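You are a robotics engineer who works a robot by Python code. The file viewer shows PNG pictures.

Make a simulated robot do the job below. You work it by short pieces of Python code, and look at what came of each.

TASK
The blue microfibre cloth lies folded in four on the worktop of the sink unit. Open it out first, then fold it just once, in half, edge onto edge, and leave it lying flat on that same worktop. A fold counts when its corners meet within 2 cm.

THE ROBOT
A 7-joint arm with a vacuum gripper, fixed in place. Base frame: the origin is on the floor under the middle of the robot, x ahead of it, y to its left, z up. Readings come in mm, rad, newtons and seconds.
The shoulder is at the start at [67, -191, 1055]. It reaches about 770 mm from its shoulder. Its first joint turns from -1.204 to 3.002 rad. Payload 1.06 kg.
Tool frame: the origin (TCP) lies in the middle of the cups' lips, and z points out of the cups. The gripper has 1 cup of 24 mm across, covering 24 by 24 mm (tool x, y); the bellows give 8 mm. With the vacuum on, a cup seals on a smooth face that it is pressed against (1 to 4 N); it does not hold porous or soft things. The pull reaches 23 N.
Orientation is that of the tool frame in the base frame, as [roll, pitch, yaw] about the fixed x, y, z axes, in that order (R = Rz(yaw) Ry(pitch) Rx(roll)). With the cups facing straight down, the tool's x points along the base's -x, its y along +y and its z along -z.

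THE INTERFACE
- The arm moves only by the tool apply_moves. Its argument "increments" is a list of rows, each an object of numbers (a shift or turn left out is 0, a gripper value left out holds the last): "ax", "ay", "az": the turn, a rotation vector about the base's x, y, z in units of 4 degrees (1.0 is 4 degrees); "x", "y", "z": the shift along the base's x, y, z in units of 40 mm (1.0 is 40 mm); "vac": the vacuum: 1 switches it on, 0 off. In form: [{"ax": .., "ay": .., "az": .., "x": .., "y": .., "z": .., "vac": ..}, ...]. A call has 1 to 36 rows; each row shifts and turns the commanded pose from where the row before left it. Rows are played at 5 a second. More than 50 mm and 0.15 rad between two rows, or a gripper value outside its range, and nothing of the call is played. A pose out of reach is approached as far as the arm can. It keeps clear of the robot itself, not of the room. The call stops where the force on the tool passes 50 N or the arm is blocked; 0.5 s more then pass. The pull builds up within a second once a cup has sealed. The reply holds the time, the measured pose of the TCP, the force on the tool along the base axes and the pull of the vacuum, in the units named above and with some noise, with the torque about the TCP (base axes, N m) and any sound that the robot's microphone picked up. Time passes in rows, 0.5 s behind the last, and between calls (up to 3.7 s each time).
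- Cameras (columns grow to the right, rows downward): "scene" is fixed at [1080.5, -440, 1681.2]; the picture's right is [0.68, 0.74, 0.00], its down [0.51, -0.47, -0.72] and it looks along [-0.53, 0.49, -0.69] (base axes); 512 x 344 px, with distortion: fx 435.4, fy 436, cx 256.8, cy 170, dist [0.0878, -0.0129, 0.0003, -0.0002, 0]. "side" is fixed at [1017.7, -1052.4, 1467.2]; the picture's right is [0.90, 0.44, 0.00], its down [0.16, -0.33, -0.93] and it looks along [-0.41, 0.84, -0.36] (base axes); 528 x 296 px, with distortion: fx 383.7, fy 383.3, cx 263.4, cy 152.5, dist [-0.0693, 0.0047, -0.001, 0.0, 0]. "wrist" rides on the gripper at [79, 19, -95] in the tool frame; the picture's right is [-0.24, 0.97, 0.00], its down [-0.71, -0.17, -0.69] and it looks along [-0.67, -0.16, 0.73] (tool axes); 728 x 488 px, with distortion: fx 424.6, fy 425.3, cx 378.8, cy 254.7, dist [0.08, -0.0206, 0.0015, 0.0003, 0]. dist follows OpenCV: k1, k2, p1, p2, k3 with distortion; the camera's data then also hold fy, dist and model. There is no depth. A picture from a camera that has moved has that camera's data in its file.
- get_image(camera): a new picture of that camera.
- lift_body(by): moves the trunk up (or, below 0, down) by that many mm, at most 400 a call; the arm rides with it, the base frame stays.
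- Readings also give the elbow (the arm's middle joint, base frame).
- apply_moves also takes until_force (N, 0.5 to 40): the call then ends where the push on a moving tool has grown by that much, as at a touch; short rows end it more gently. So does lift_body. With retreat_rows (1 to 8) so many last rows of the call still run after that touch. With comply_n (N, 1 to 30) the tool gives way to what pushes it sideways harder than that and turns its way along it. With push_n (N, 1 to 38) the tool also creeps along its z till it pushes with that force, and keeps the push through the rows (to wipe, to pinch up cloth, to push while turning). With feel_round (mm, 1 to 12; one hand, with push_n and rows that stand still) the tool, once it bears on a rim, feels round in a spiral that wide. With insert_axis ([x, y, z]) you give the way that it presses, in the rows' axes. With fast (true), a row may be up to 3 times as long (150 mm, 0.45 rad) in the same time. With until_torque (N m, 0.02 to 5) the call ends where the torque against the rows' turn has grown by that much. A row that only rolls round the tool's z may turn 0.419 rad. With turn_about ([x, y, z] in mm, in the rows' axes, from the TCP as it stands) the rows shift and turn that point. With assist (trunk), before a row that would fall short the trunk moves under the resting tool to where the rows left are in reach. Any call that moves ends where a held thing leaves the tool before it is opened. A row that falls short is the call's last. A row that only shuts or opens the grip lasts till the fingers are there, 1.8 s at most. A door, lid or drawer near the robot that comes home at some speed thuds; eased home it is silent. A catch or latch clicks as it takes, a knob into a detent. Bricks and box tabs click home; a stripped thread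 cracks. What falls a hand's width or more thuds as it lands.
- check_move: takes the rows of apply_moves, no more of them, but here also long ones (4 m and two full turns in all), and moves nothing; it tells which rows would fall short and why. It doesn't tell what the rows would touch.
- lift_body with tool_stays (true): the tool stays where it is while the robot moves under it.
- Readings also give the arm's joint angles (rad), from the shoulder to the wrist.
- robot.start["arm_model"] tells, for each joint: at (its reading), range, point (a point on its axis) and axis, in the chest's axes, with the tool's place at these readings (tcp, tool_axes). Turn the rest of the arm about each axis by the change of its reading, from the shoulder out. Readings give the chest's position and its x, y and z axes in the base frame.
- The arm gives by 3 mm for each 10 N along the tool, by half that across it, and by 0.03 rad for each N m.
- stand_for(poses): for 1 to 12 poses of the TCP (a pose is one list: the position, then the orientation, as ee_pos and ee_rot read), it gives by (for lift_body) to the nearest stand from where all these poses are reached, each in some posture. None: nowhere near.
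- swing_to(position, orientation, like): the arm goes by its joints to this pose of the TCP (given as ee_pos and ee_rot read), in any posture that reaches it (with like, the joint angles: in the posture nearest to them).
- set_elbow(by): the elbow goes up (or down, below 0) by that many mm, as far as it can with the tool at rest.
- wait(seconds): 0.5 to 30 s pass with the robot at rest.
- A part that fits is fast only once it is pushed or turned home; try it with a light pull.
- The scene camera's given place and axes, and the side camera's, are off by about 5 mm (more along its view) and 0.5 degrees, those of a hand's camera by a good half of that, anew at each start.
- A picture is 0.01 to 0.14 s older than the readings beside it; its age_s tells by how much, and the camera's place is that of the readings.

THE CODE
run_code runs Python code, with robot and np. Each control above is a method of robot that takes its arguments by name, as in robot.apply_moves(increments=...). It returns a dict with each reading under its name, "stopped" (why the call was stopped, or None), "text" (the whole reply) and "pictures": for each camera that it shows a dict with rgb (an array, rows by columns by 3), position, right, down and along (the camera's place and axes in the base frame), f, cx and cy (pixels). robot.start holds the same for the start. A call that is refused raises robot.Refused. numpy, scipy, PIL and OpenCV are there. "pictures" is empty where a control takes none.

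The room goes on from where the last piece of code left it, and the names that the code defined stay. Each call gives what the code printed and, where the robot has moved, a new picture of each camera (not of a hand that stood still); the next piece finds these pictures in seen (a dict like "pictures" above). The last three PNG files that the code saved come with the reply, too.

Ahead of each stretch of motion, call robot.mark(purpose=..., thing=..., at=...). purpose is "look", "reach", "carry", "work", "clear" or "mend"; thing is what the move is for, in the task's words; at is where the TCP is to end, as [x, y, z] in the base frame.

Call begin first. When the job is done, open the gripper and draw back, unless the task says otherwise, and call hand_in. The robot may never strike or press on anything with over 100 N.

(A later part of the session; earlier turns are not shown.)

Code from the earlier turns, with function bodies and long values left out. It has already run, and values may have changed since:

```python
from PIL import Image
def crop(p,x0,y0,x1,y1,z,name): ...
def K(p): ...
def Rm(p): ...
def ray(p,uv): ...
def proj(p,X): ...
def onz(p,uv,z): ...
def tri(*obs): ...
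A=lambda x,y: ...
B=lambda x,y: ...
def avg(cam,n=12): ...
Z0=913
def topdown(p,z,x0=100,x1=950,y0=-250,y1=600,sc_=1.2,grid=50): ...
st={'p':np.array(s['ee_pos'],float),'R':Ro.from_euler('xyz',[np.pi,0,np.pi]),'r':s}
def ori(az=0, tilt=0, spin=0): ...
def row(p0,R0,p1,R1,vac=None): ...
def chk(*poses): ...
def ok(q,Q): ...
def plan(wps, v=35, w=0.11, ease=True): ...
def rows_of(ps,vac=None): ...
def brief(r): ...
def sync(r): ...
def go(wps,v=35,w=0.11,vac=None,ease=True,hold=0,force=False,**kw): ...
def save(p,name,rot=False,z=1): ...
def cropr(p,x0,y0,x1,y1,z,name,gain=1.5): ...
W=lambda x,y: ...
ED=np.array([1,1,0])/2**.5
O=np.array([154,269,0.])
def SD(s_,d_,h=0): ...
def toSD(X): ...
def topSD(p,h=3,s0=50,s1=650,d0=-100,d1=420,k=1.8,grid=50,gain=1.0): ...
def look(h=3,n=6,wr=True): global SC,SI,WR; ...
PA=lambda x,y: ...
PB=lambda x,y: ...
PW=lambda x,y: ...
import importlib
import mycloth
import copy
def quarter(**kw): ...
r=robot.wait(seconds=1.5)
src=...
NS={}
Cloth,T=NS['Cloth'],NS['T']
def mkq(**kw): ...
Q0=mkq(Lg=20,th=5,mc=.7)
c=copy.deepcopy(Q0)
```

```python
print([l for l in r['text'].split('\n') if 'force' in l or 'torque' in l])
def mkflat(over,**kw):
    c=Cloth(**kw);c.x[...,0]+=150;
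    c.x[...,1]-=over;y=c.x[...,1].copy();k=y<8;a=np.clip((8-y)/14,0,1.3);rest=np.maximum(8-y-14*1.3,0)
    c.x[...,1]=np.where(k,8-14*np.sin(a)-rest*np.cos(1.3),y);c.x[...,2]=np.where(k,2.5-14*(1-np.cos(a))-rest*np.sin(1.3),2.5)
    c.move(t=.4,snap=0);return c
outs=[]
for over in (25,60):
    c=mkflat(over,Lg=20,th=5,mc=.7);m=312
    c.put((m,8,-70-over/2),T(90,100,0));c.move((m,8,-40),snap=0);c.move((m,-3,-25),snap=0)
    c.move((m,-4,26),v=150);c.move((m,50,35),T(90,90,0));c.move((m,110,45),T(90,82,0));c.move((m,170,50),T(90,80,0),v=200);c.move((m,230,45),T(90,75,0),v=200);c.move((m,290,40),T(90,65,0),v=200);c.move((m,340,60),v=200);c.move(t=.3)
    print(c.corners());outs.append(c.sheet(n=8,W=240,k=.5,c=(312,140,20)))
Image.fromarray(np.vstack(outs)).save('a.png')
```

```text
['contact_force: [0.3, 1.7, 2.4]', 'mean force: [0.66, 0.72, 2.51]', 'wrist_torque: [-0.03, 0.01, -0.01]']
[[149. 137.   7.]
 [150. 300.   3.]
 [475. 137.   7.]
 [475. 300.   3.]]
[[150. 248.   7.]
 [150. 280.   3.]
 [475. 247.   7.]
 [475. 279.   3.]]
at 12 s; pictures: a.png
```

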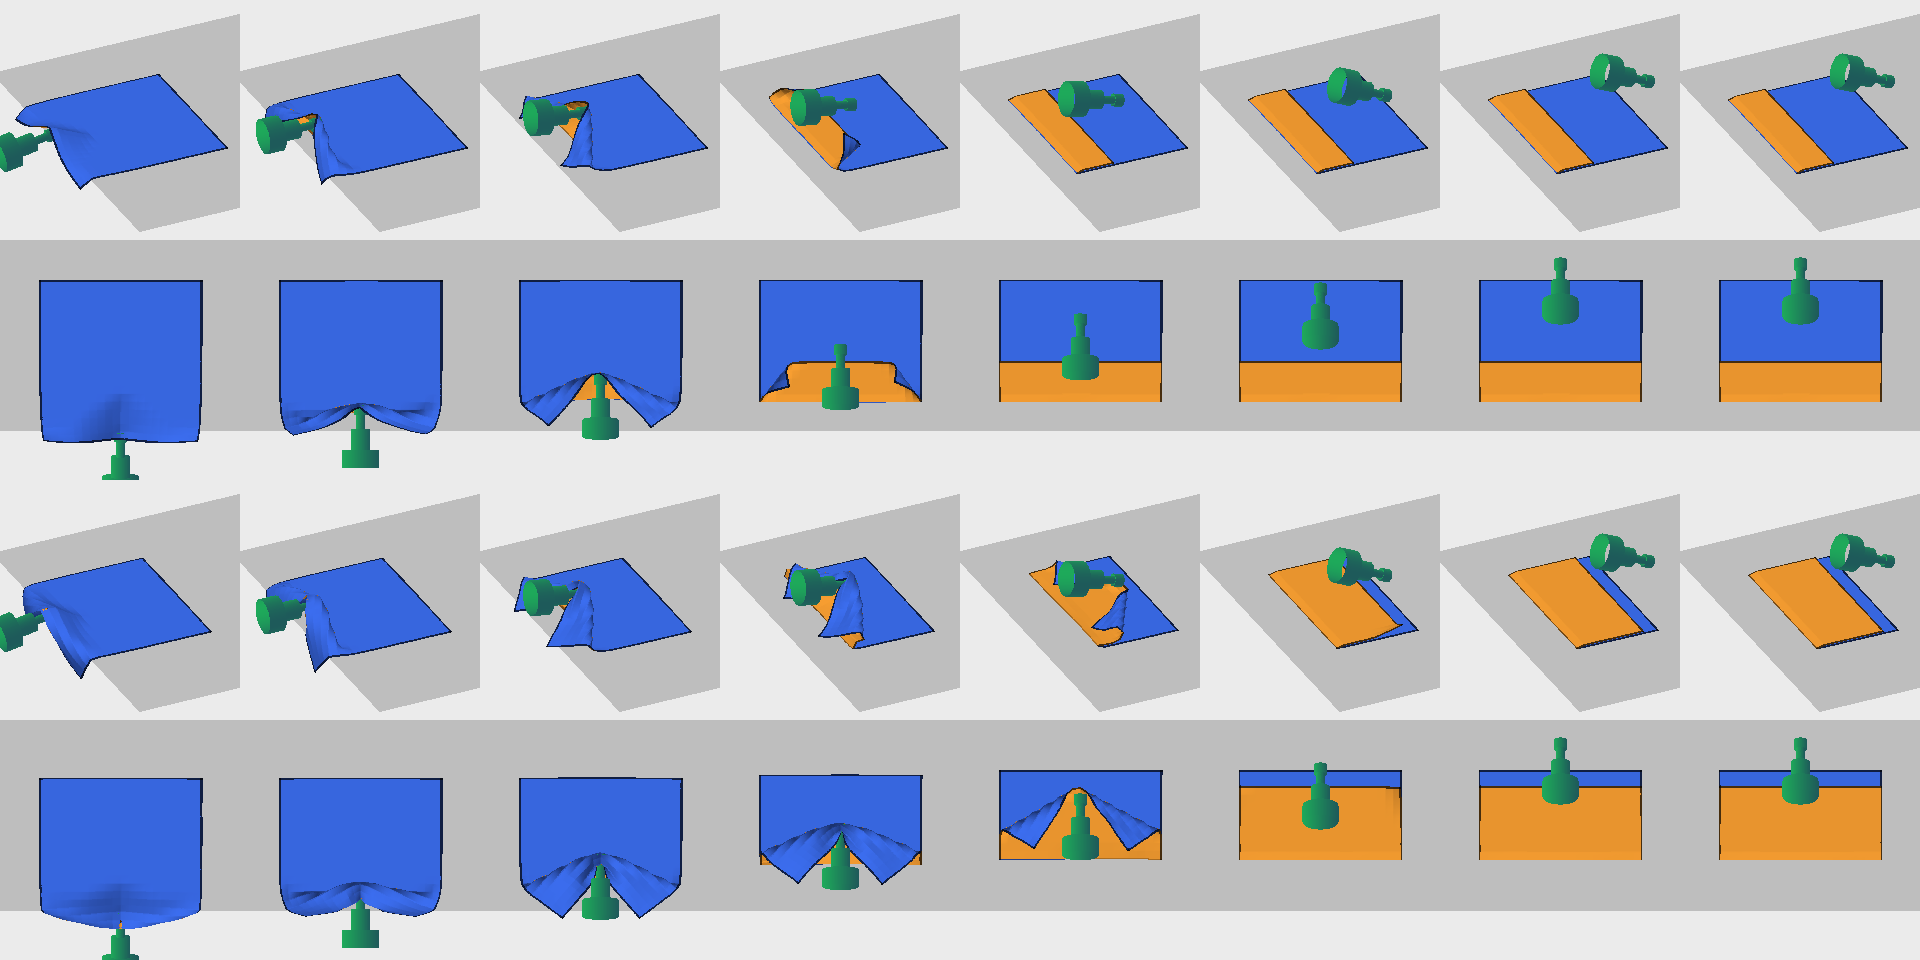

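```python
def mf(t=1.5):
    r=robot.wait(seconds=t);l=[l for l in r['text'].split('\n') if 'mean force' in l];print(toSD(r['ee_pos']),l,'pull',r['pull']);return r
Wa=avg('wrist',3);Sa=avg('scene',6)
tgt=SD(292,94,13)
robot.mark(purpose='work',thing='top layer of the cloth',at=tgt.tolist())
r=go([(SD(292,108,13),ori(0,0,26))],v=3,ease=False);mf(1.0);Wb=avg('wrist',3)
r=go([(tgt,ori(0,0,26))],v=4,ease=False);mf(1.0)
look(15)
Image.fromarray(np.hstack([Wa['rgb'][::-1,::-1],Wb['rgb'][::-1,::-1],WR['rgb'][::-1,::-1]])).save('c.png')
```

```text
{'stopped': None, 'time_s': 12.4, 'ee_pos': [437.7, 139.1, 924.3], 'ee_rot': [3.139, 0.004, -2.688], 'contact_force': [0.1, -0.3, 1.8], 'pull': 0.0, 'joint angles': [2.382, -0.119, -1.857, 1.101, -1.161, 1.426, -2.445], 'elbow': [353.4, -129.5, 1133.2]}
  > joints allow a turn about the tool's z of: [5.76, -0.524]
[292.4 108.8  11.3] ['mean force: [0.42, 0.29, 0.97]'] pull 0.1
{'stopped': None, 'time_s': 14.4, 'ee_pos': [427.1, 128.9, 923.2], 'ee_rot': [3.139, 0.006, -2.688], 'contact_force': [0.2, 0.0, 1.5], 'pull': 0.1, 'joint angles': [2.393, -0.075, -1.854, 1.189, -1.169, 1.41, -2.405], 'elbow': [353.0, -140.2, 1140.6]}
  > joints allow a turn about the tool's z of: [5.76, -0.524]
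[292.2  94.3  10.1] ['mean force: [0.52, 0.38, 1.17]'] pull 0.1
at 15 s; pictures: scene, wrist, side, a.png, b.png
```

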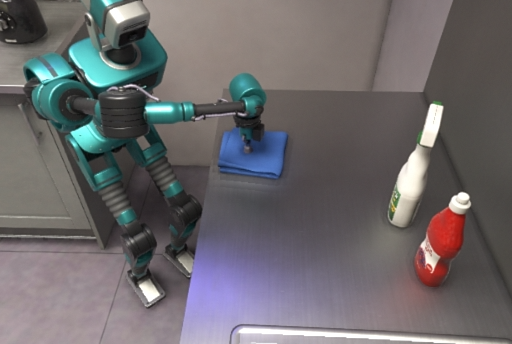

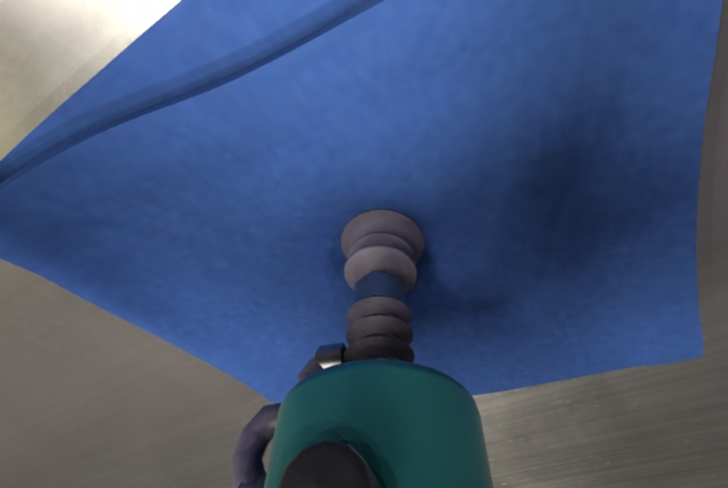

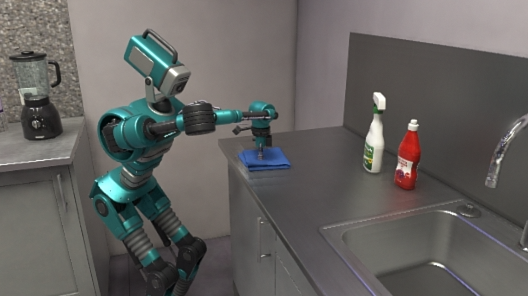

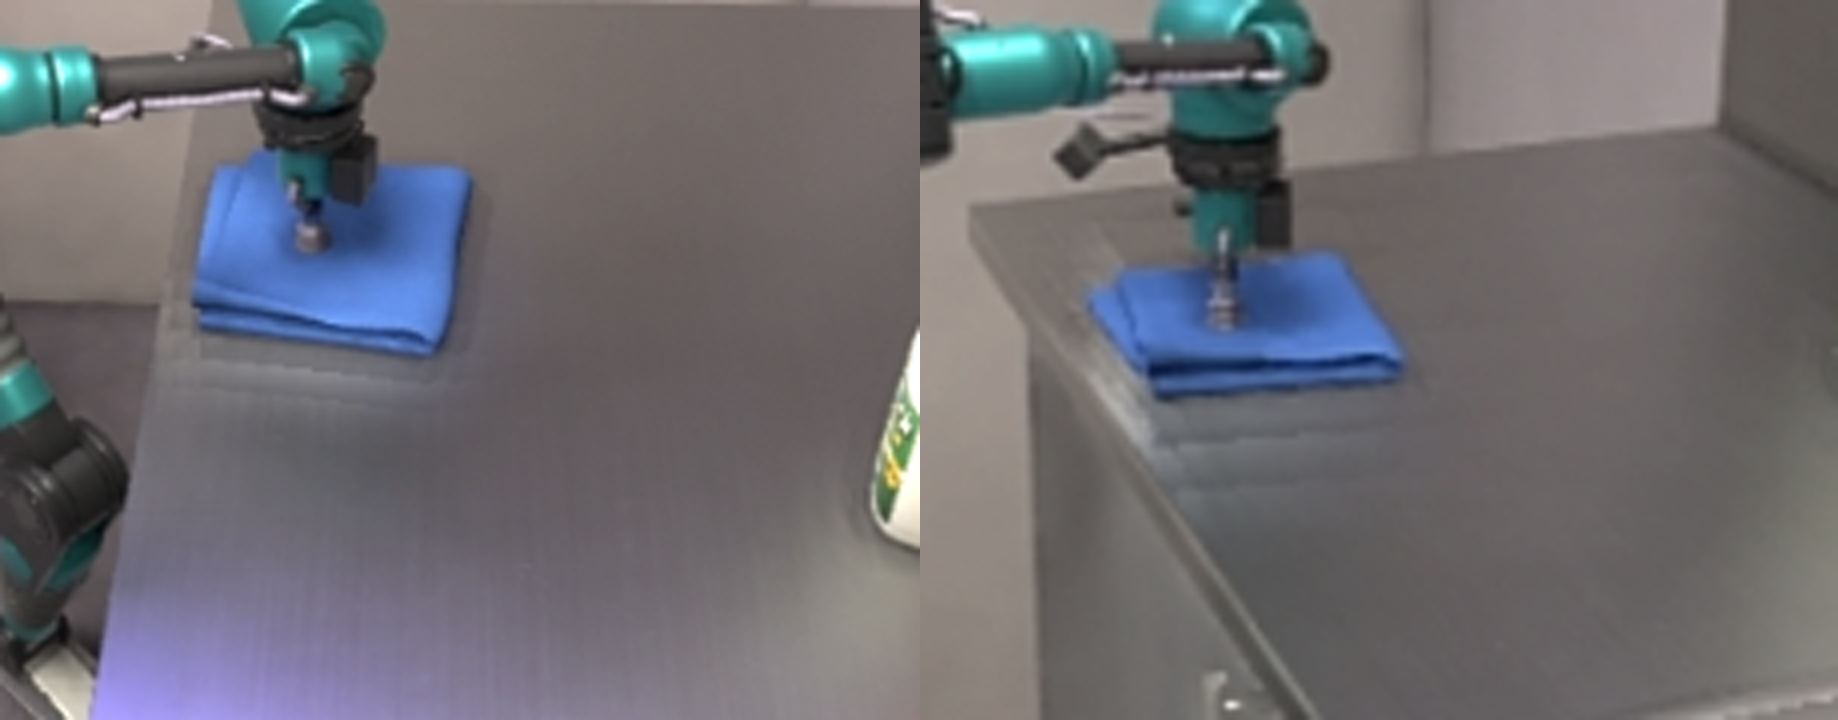

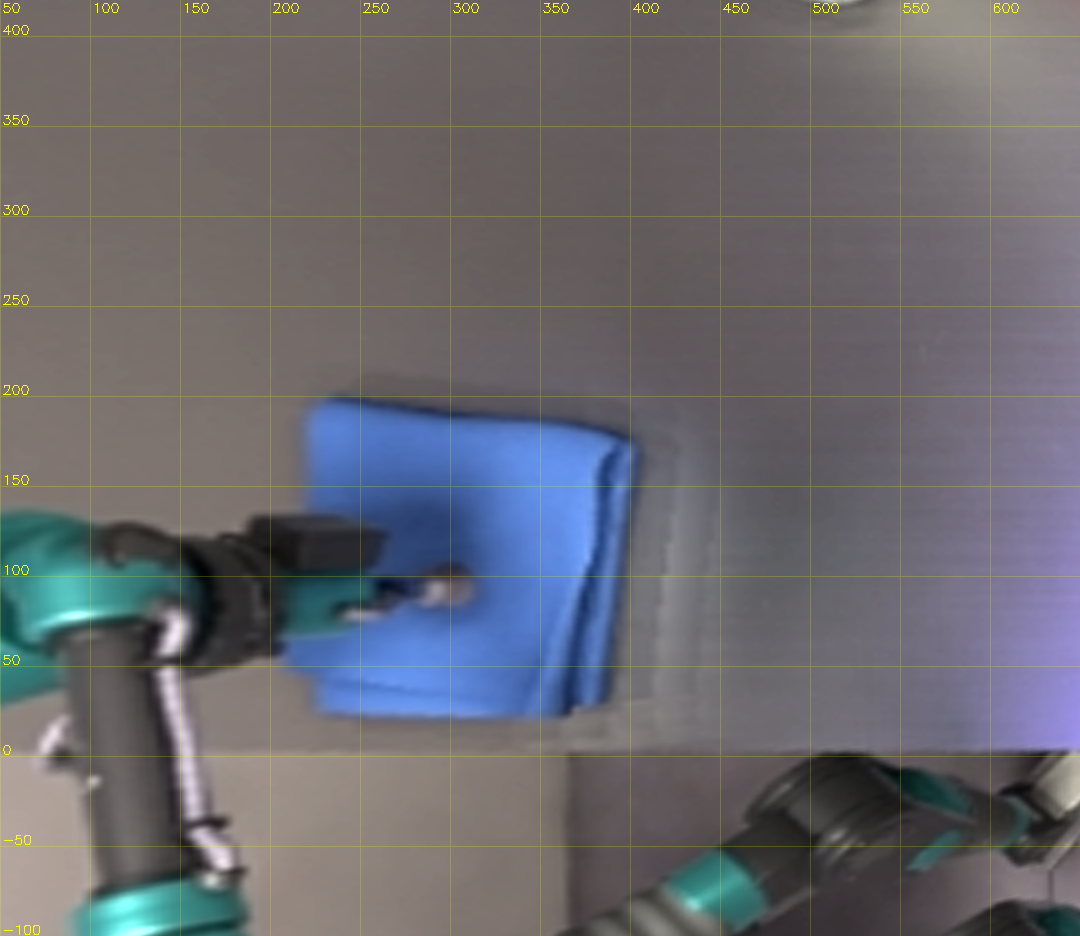

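```python
Wa=WR
tgt=SD(292,81,16)
robot.mark(purpose='work',thing='top layer of the cloth',at=tgt.tolist())
r=go([(SD(292,93,16),ori(0,0,26)),(tgt,ori(0,0,26))],v=3,ease=False);mf(1.0)
look(15)
Image.fromarray(np.hstack([Wa['rgb'][::-1,::-1],WR['rgb'][::-1,::-1]])).save('c.png')
```

```text
{'stopped': None, 'time_s': 16.9, 'ee_pos': [418.9, 119.9, 928.8], 'ee_rot': [3.139, 0.004, -2.688], 'contact_force': [0.6, 0.8, 1.0], 'pull': 0.0, 'joint angles': [2.409, -0.038, -1.843, 1.26, -1.175, 1.407, -2.372], 'elbow': [352.5, -151.7, 1142.6]}
  > joints allow a turn about the tool's z of: [5.76, -0.524]
[292.4  82.   15.6] ['mean force: [0.18, -0.01, 0.39]'] pull 0.0
at 18 s; pictures: scene, wrist, side, a.png, b.png, c.png
```

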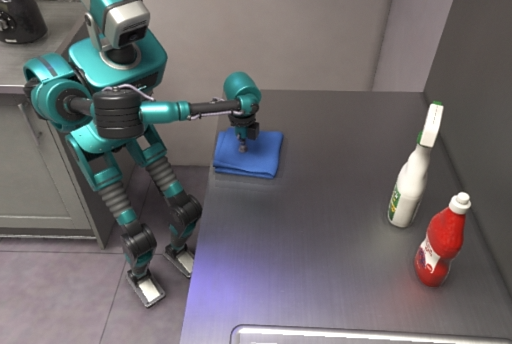

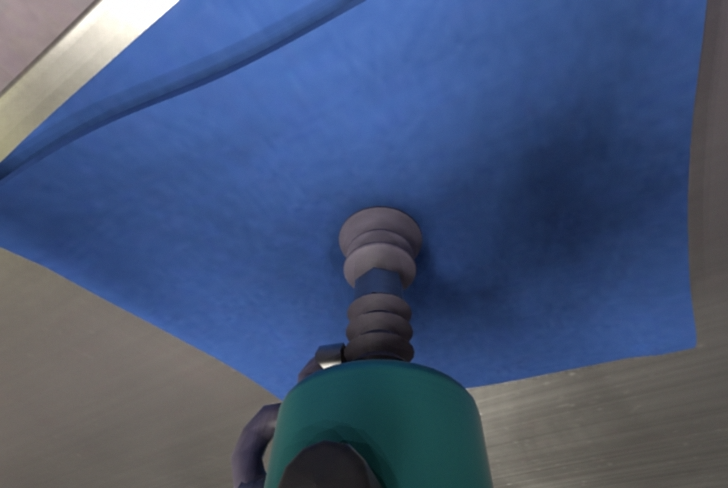

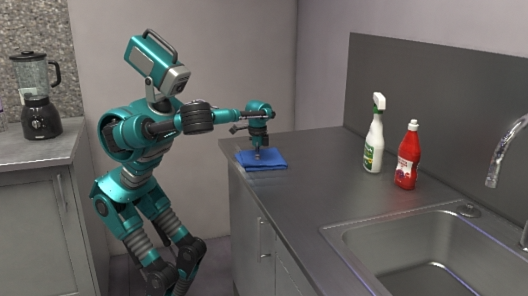

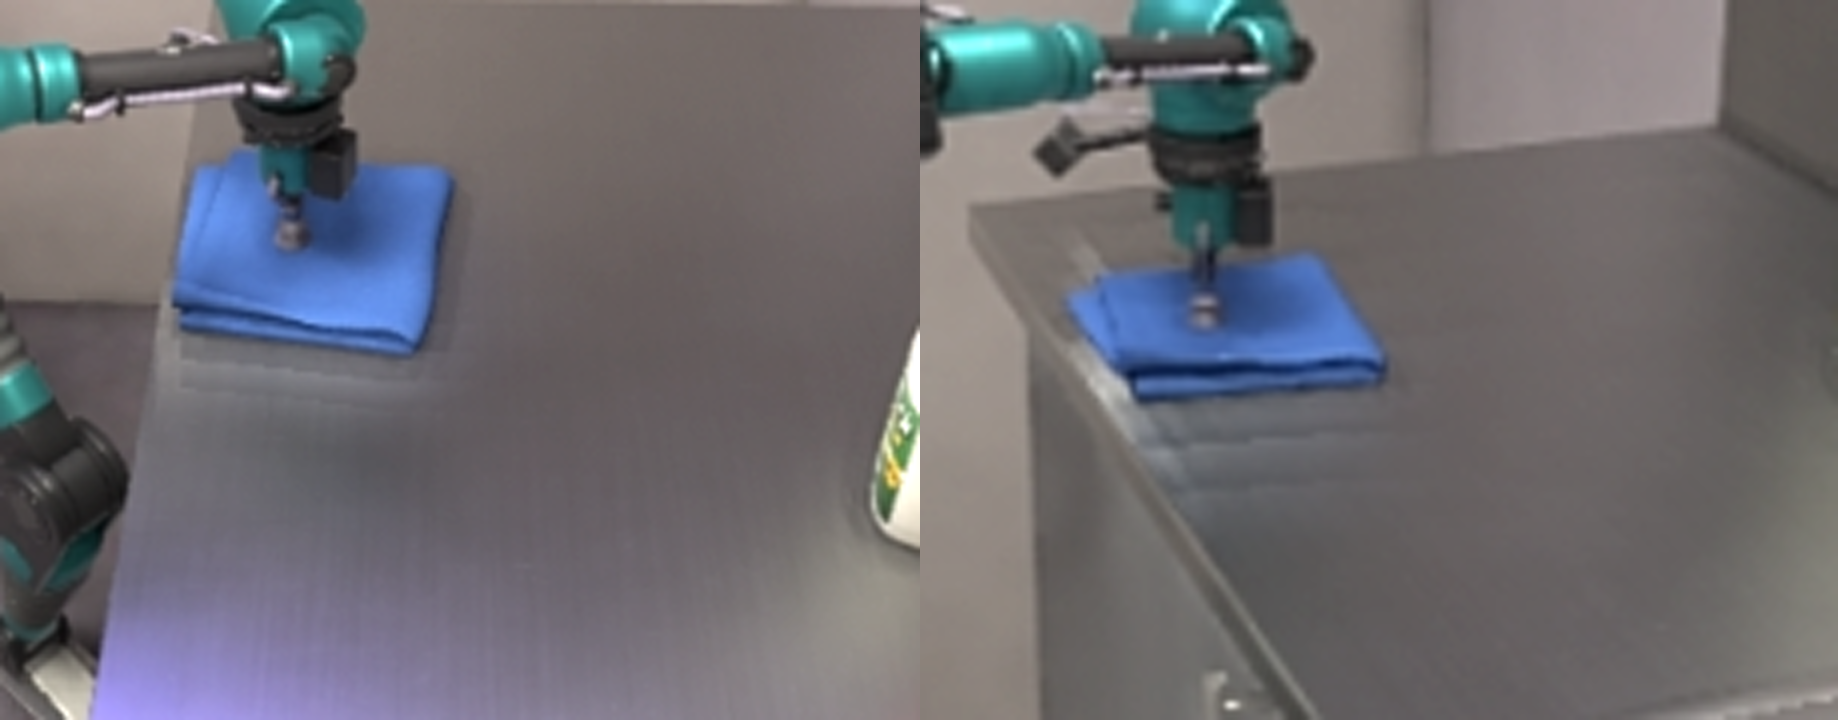

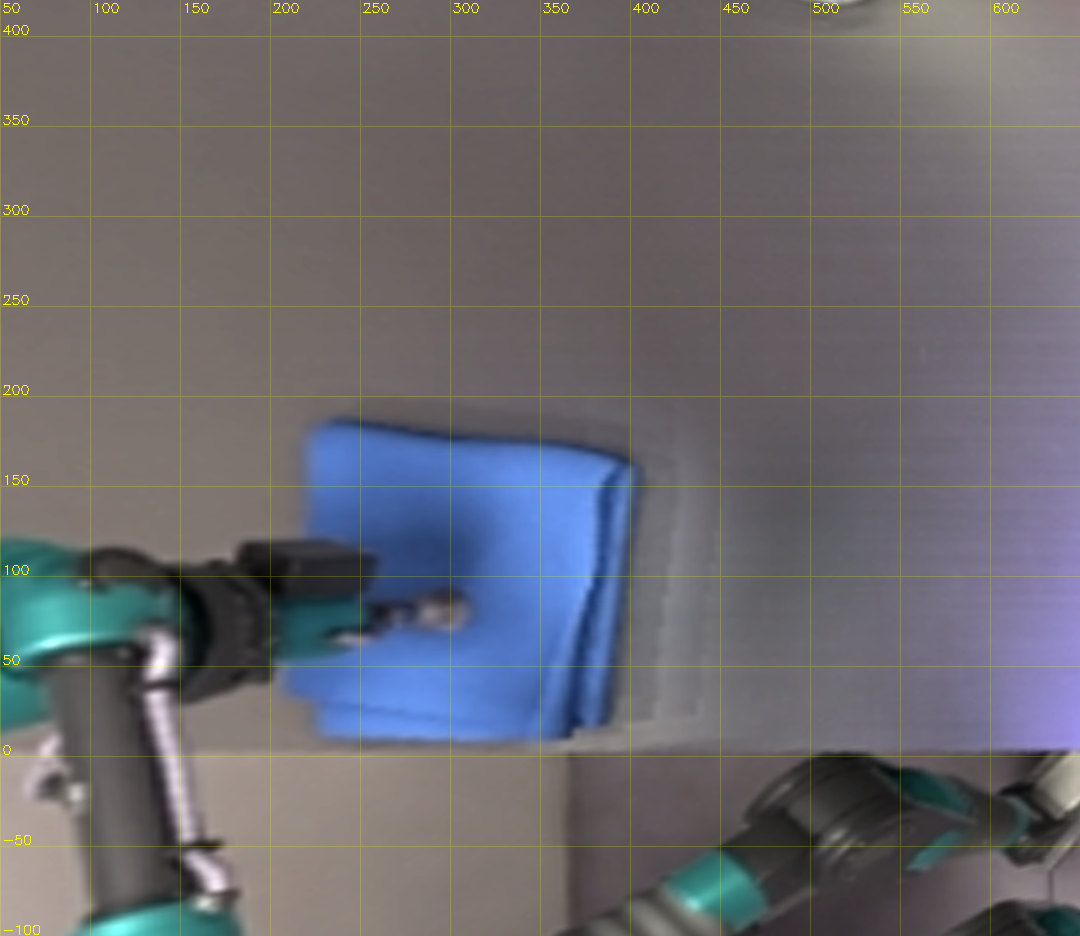

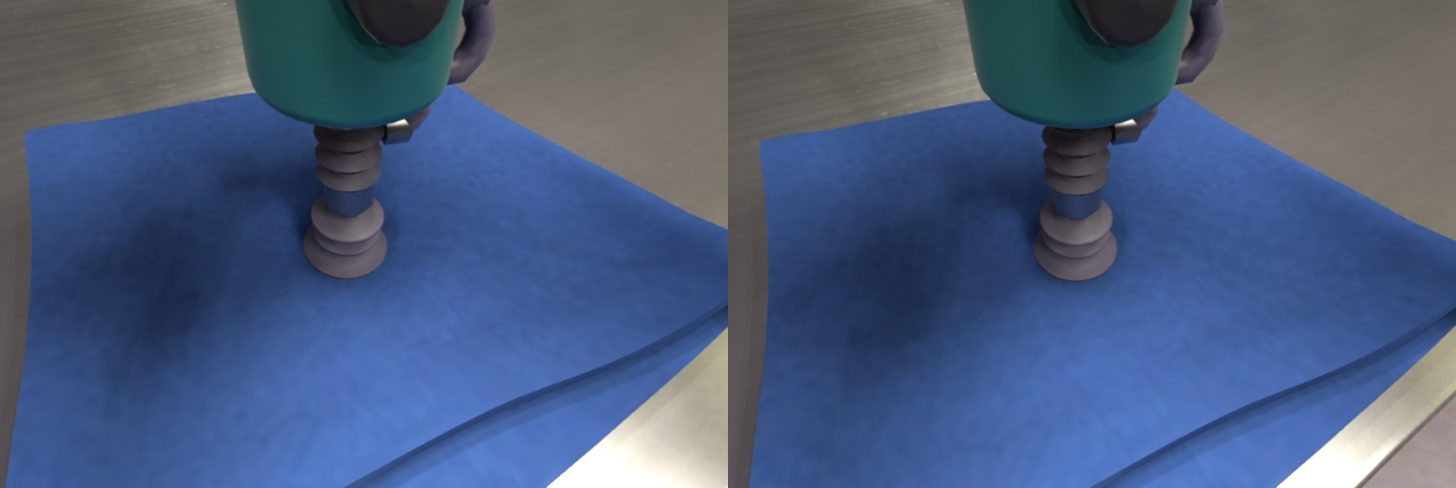

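```python
Wa=WR
tgt=SD(292,70,19)
robot.mark(purpose='carry',thing='blue microfibre cloth',at=tgt.tolist())
r=go([(SD(292,80.5,19),ori(0,0,26)),(tgt,ori(0,0,26))],v=3,ease=False);mf(1.0)
look(15)
Image.fromarray(np.hstack([Wa['rgb'][::-1,::-1],WR['rgb'][::-1,::-1]])).save('c.png')
```

```text
{'stopped': None, 'time_s': 19.1, 'ee_pos': [409.8, 111.4, 929.9], 'ee_rot': [3.139, 0.006, -2.688], 'contact_force': [0.3, 0.3, 0.2], 'pull': 0.1, 'joint angles': [2.421, -0.005, -1.836, 1.325, -1.178, 1.401, -2.34], 'elbow': [356.2, -159.7, 1148.1]}
  > joints allow a turn about the tool's z of: [5.76, -0.698]
[292.2  69.4  16.7] ['mean force: [0.17, 0.05, -0.06]'] pull 0.1
at 20 s; pictures: scene, wrist, side, a.png, b.png, c.png
```

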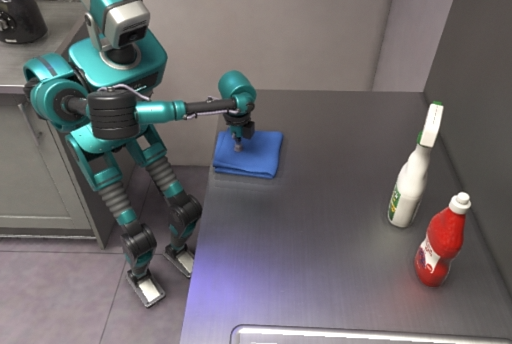

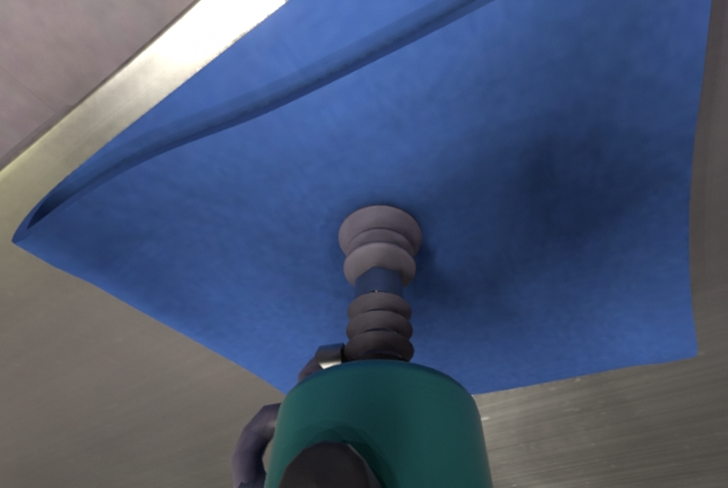

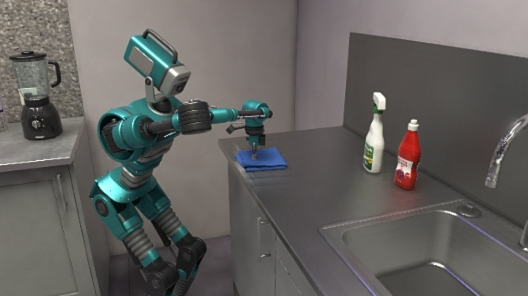

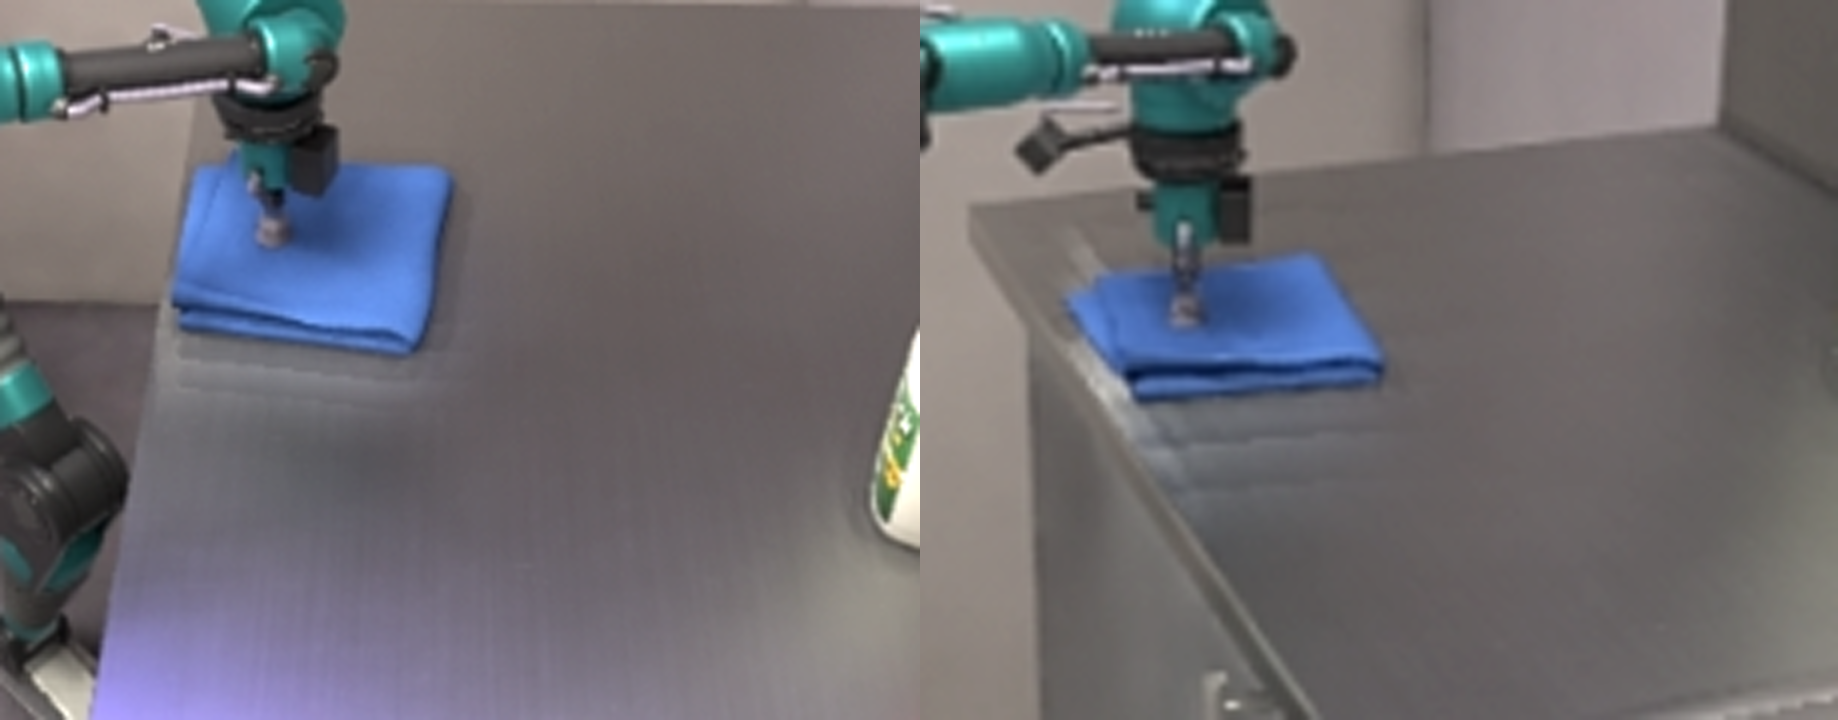

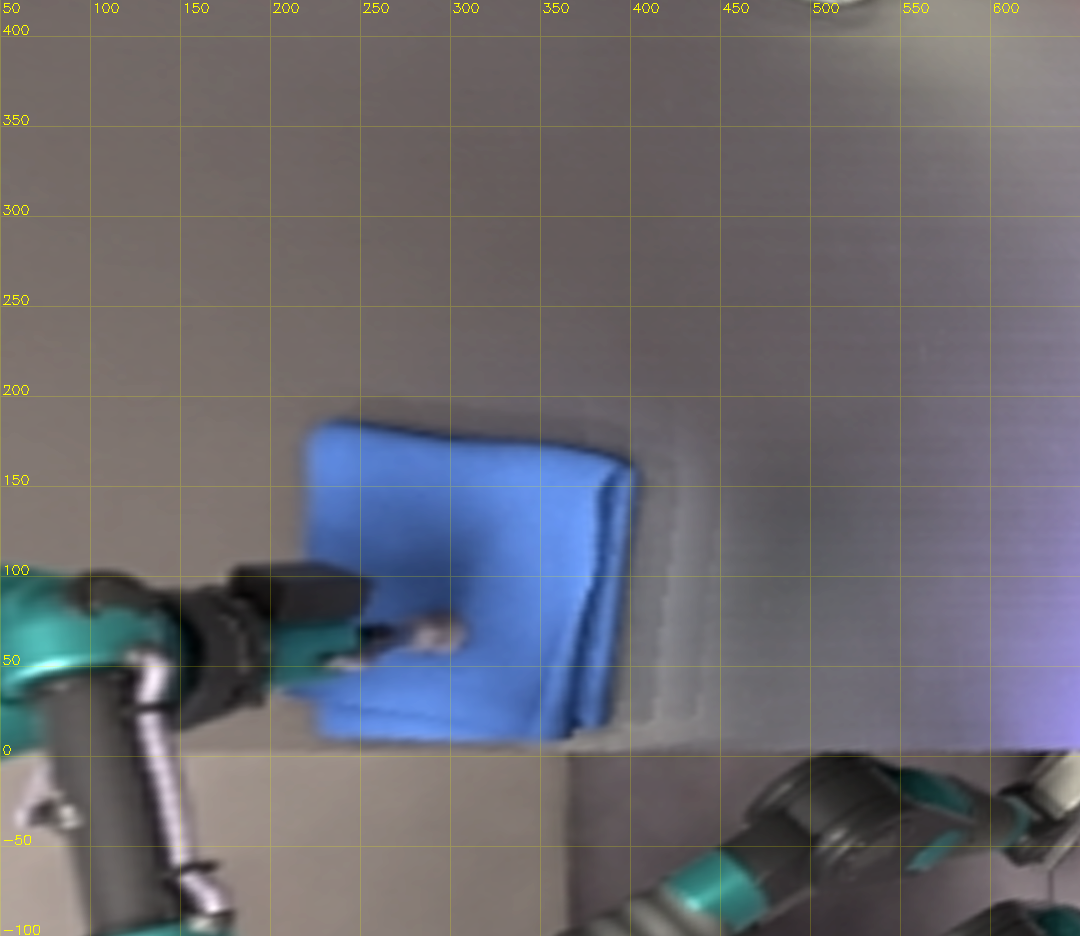

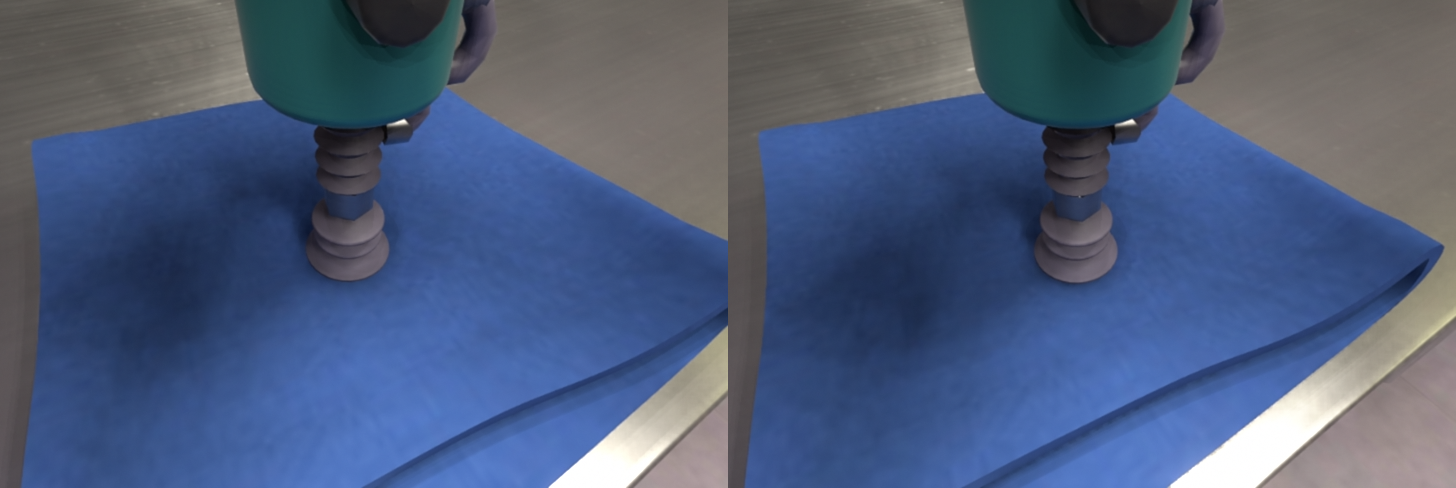

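```python
def Tb(tilt,roll=0,az=0):
    # tool points along +d (turned by az, ccw from above), leaning tilt from straight down; roll 0: camera under/behind, -90: camera left, -180: on top, -270: right
    return ori(45+az,tilt,45+az+roll)
def chkpath(wps,v=45,w=.14):
    ps=plan(wps,v,w,False);p,R=st['p'],st['R']
    return robot.check_move(increments=rows_of(wps))['text']
for s_ in (290,340,390):
  for roll in (-90,-180,-270):
    wps=[(SD(s_,40,60),Tb(0,-19)),(SD(s_,-20,70),Tb(30,roll/2)),(SD(s_,-50,20),Tb(70,roll)),(SD(s_,-30,-30),Tb(100,roll)),(SD(s_,-3,-25),Tb(100,roll)),(SD(s_,-3,28),Tb(100,roll)),(SD(s_,50,30),Tb(90,roll)),(SD(s_,110,32),Tb(78,roll)),(SD(s_,230,50),Tb(72,roll)),(SD(s_,320,50),Tb(68,roll))]
    print(s_,roll,chkpath(wps)[:420])
```

```text
290 -90 would fall short: row 3, 4, 5, 6 (row 3: joint 4 at its end (1 is at the shoulder); short by 19.0 mm and 0.332 rad; another posture of the arm reaches the last pose; with assist the robot looks for a place from which the rows are in reach)
290 -180 would fall short: row 3, 4 (row 3: joint 4 at its end (1 is at the shoulder); short by 18.0 mm and 0.506 rad; another posture of the arm reaches the last pose; with assist the robot looks for a place from which the rows are in reach)
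290 -270 would fall short: row 3, 4 (row 3: joint 4 at its end (1 is at the shoulder); short by 15.0 mm and 0.628 rad; another posture of the arm reaches the last pose; with assist the robot looks for a place from which the rows are in reach)
340 -90 would fall short: row 3, 4 (row 3: joint 4 at its end (1 is at the shoulder); short by 10.0 mm and 0.175 rad; another posture of the arm reaches the last pose; with assist the robot looks for a place from which the rows are in reach)
340 -180 would fall short: row 3 (row 3: joint 4 at its end (1 is at the shoulder); short by 7.0 mm and 0.175 rad; another posture of the arm reaches the last pose; with assist the robot looks for a place from which the rows are in reach)
340 -270 would fall short: row 3 (row 3: joint 4 at its end (1 is at the shoulder); short by 5.0 mm and 0.157 rad; another posture of the arm reaches the last pose; with assist the robot looks for a place from which the rows are in reach)
390 -90 every row is in reach
390 -180 every row is in reach
390 -270 every row is in reach
at 20 s; pictures: scene, wrist, side
```

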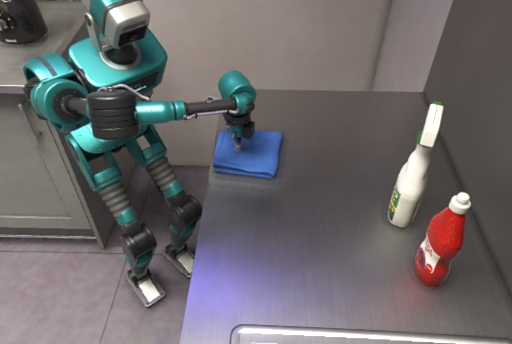

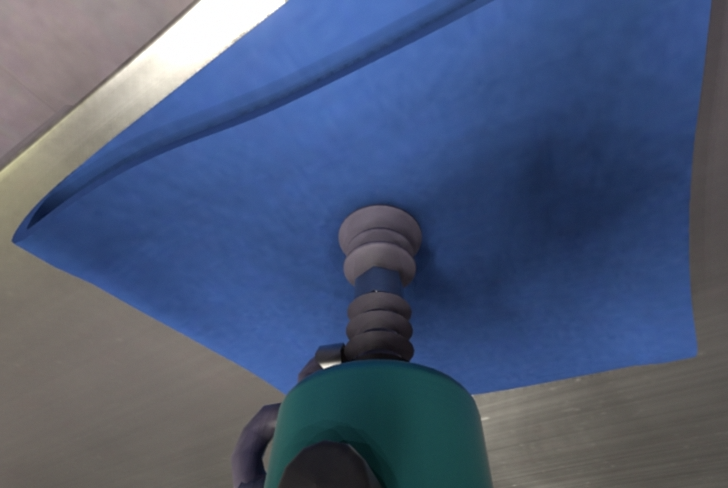

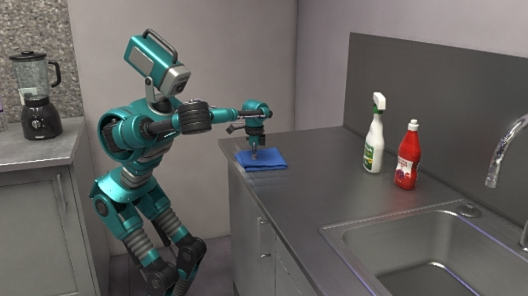

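```python
tgt=SD(392,48,11)
robot.mark(purpose='carry',thing='blue microfibre cloth',at=tgt.tolist())
r=go([(SD(292,70,10.5),ori(0,0,26))],v=4,vac=0,ease=False)
r=go([(tgt,ori(0,0,31))],v=12)
look(15)
```

```text
{'stopped': None, 'time_s': 21.1, 'ee_pos': [409.2, 112.7, 922.2], 'ee_rot': [3.138, 0.005, -2.684], 'contact_force': [0.5, 0.5, 1.9], 'pull': 0.0, 'joint angles': [2.405, -0.007, -1.843, 1.328, -1.19, 1.391, -2.342], 'elbow': [356.2, -165.7, 1143.9]}
  > joints allow a turn about the tool's z of: [5.76, -0.698]
{'stopped': None, 'time_s': 23.4, 'ee_pos': [464.6, 25.5, 923.9], 'ee_rot': [3.136, -0.001, -2.597], 'contact_force': [-1.2, 1.2, 0.6], 'pull': 0.0, 'joint angles': [2.386, 0.225, -1.869, 1.347, -1.223, 1.419, -2.635], 'elbow': [356.6, -232.6, 1138.7]}
  > joints allow a turn about the tool's z of: [5.934, -0.349]
at 23 s; pictures: scene, wrist, side, a.png, b.png, c.png
```

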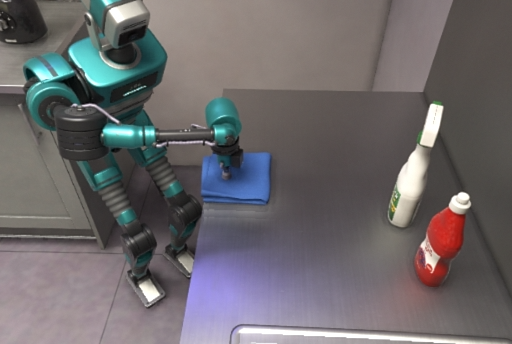

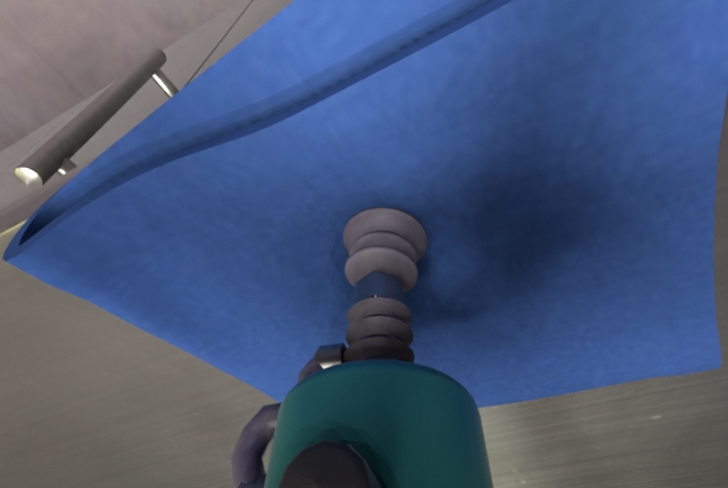

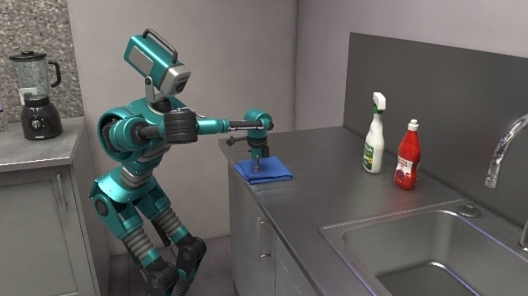

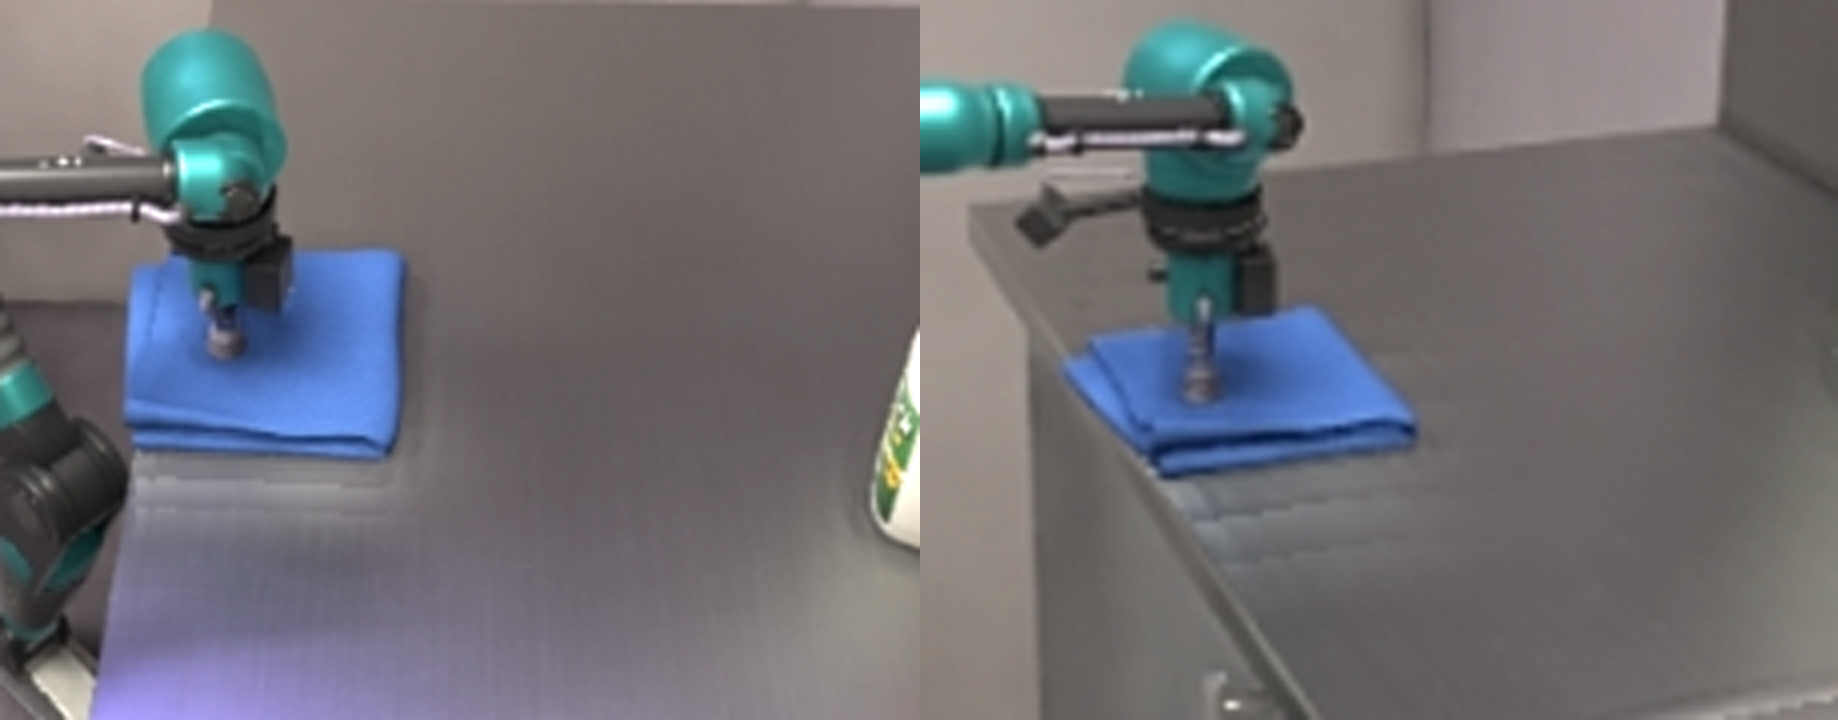

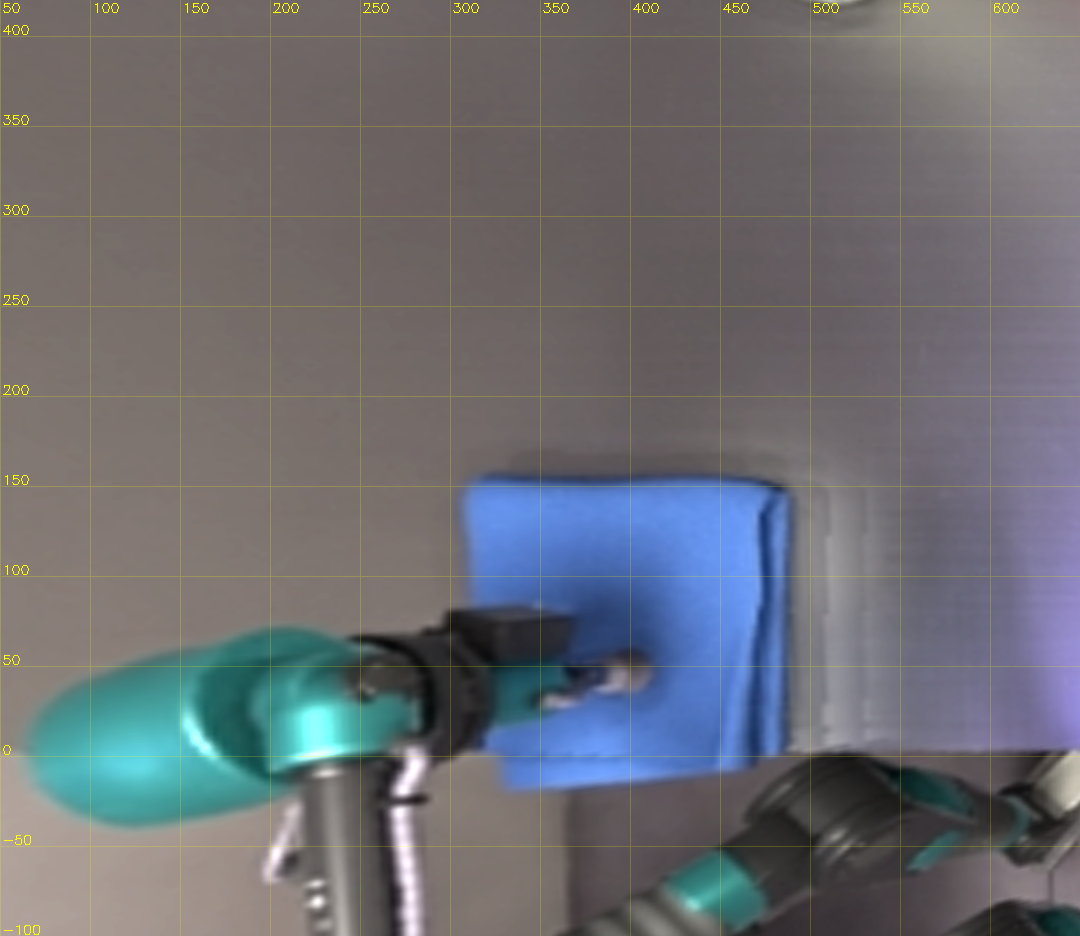

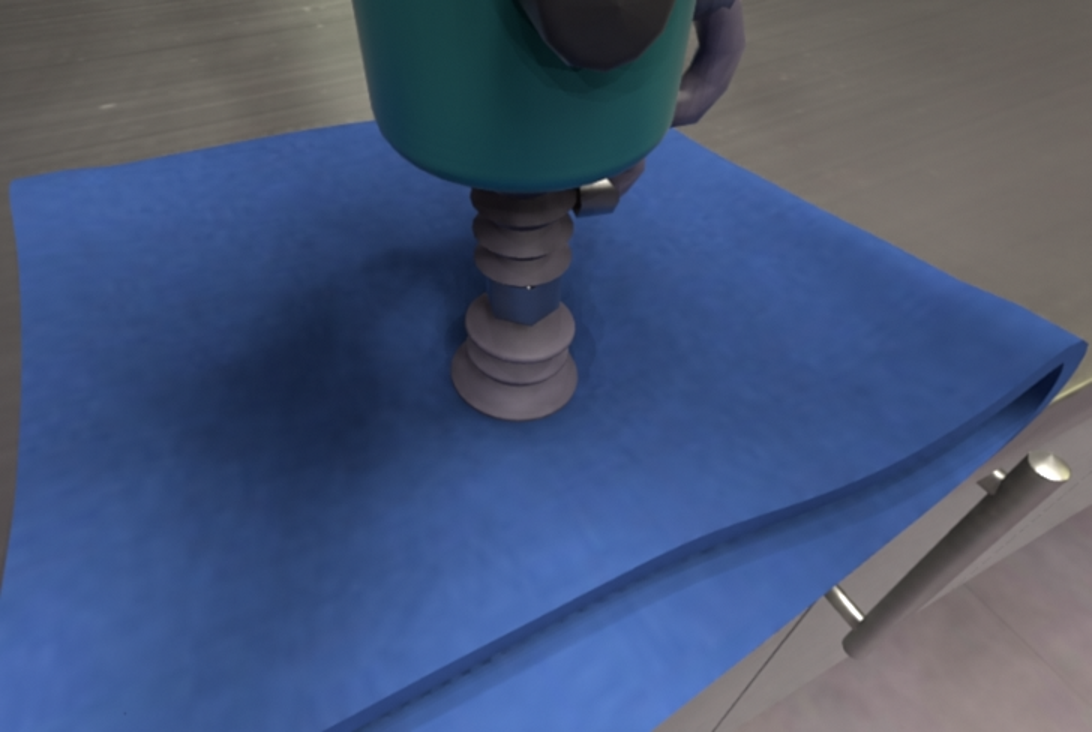

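```python
def toolpts():
    P=[];an=np.linspace(0,2*np.pi,16,endpoint=False)
    for a,rr in ((0,12),(18,11),(49,19),(90,36),(124,38),(150,45),(183,58),(225,40)):P+=[(rr*np.cos(t),rr*np.sin(t),-a) for t in an]
    P+=[(x,y,-a) for x in(-44,-15) for y in(-16,16) for a in(48,92)]+[(x,y,-a) for x in(72,110) for y in(2,42) for a in(88,130)]+[(0,-29,-50),(0,-30,-80)]
    return np.array(P)
TP=toolpts()
def clear(ps):
    best=(1e9,)
    for i,(q,Q) in enumerate(ps):
        X=Q.apply(TP)+q;d=(X-O)@ED-1;h=X[:,2]-Z0
        slab=np.hypot(np.maximum(-d,0),np.maximum(np.abs(h+15)-15,0))+np.minimum(np.maximum(-d,np.abs(h+15)-15),0)
        door=np.where(h<0,28-d,1e9);m=np.minimum(slab,door);j=m.argmin()
        if m[j]<best[0]:best=(round(float(m[j]),1),i,TP[j].round().tolist())
    return best
wps=[(SD(392,46,40),Tb(0,-18)),(SD(392,5,58),Tb(30,-45)),(SD(392,-35,25),Tb(68,-78)),(SD(380,-35,-6),Tb(97,-90))]
print(clear(plan(wps)))
robot.mark(purpose='reach',thing='top pair of layers of the cloth',at=wps[-1][0].tolist())
r=go(wps,w=.13)
look(15)
save(WR,'c.png',False,1.5)
```

```text
(27.7, 0, [12.0, 0.0, 0.0])
{'stopped': None, 'time_s': 27.9, 'ee_pos': [396.9, -25.6, 905.6], 'ee_rot': [1.446, 0.008, 2.353], 'contact_force': [-0.3, -0.3, -0.8], 'pull': 0.1, 'joint angles': [0.651, 0.78, -0.515, 2.351, -2.88, 0.246, -1.075], 'elbow': [123.9, -394.7, 840.0]}
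  > joints allow a turn about the tool's z of: [5.934, -1.92]
at 28 s; pictures: scene, wrist, side, a.png, b.png, c.png
```

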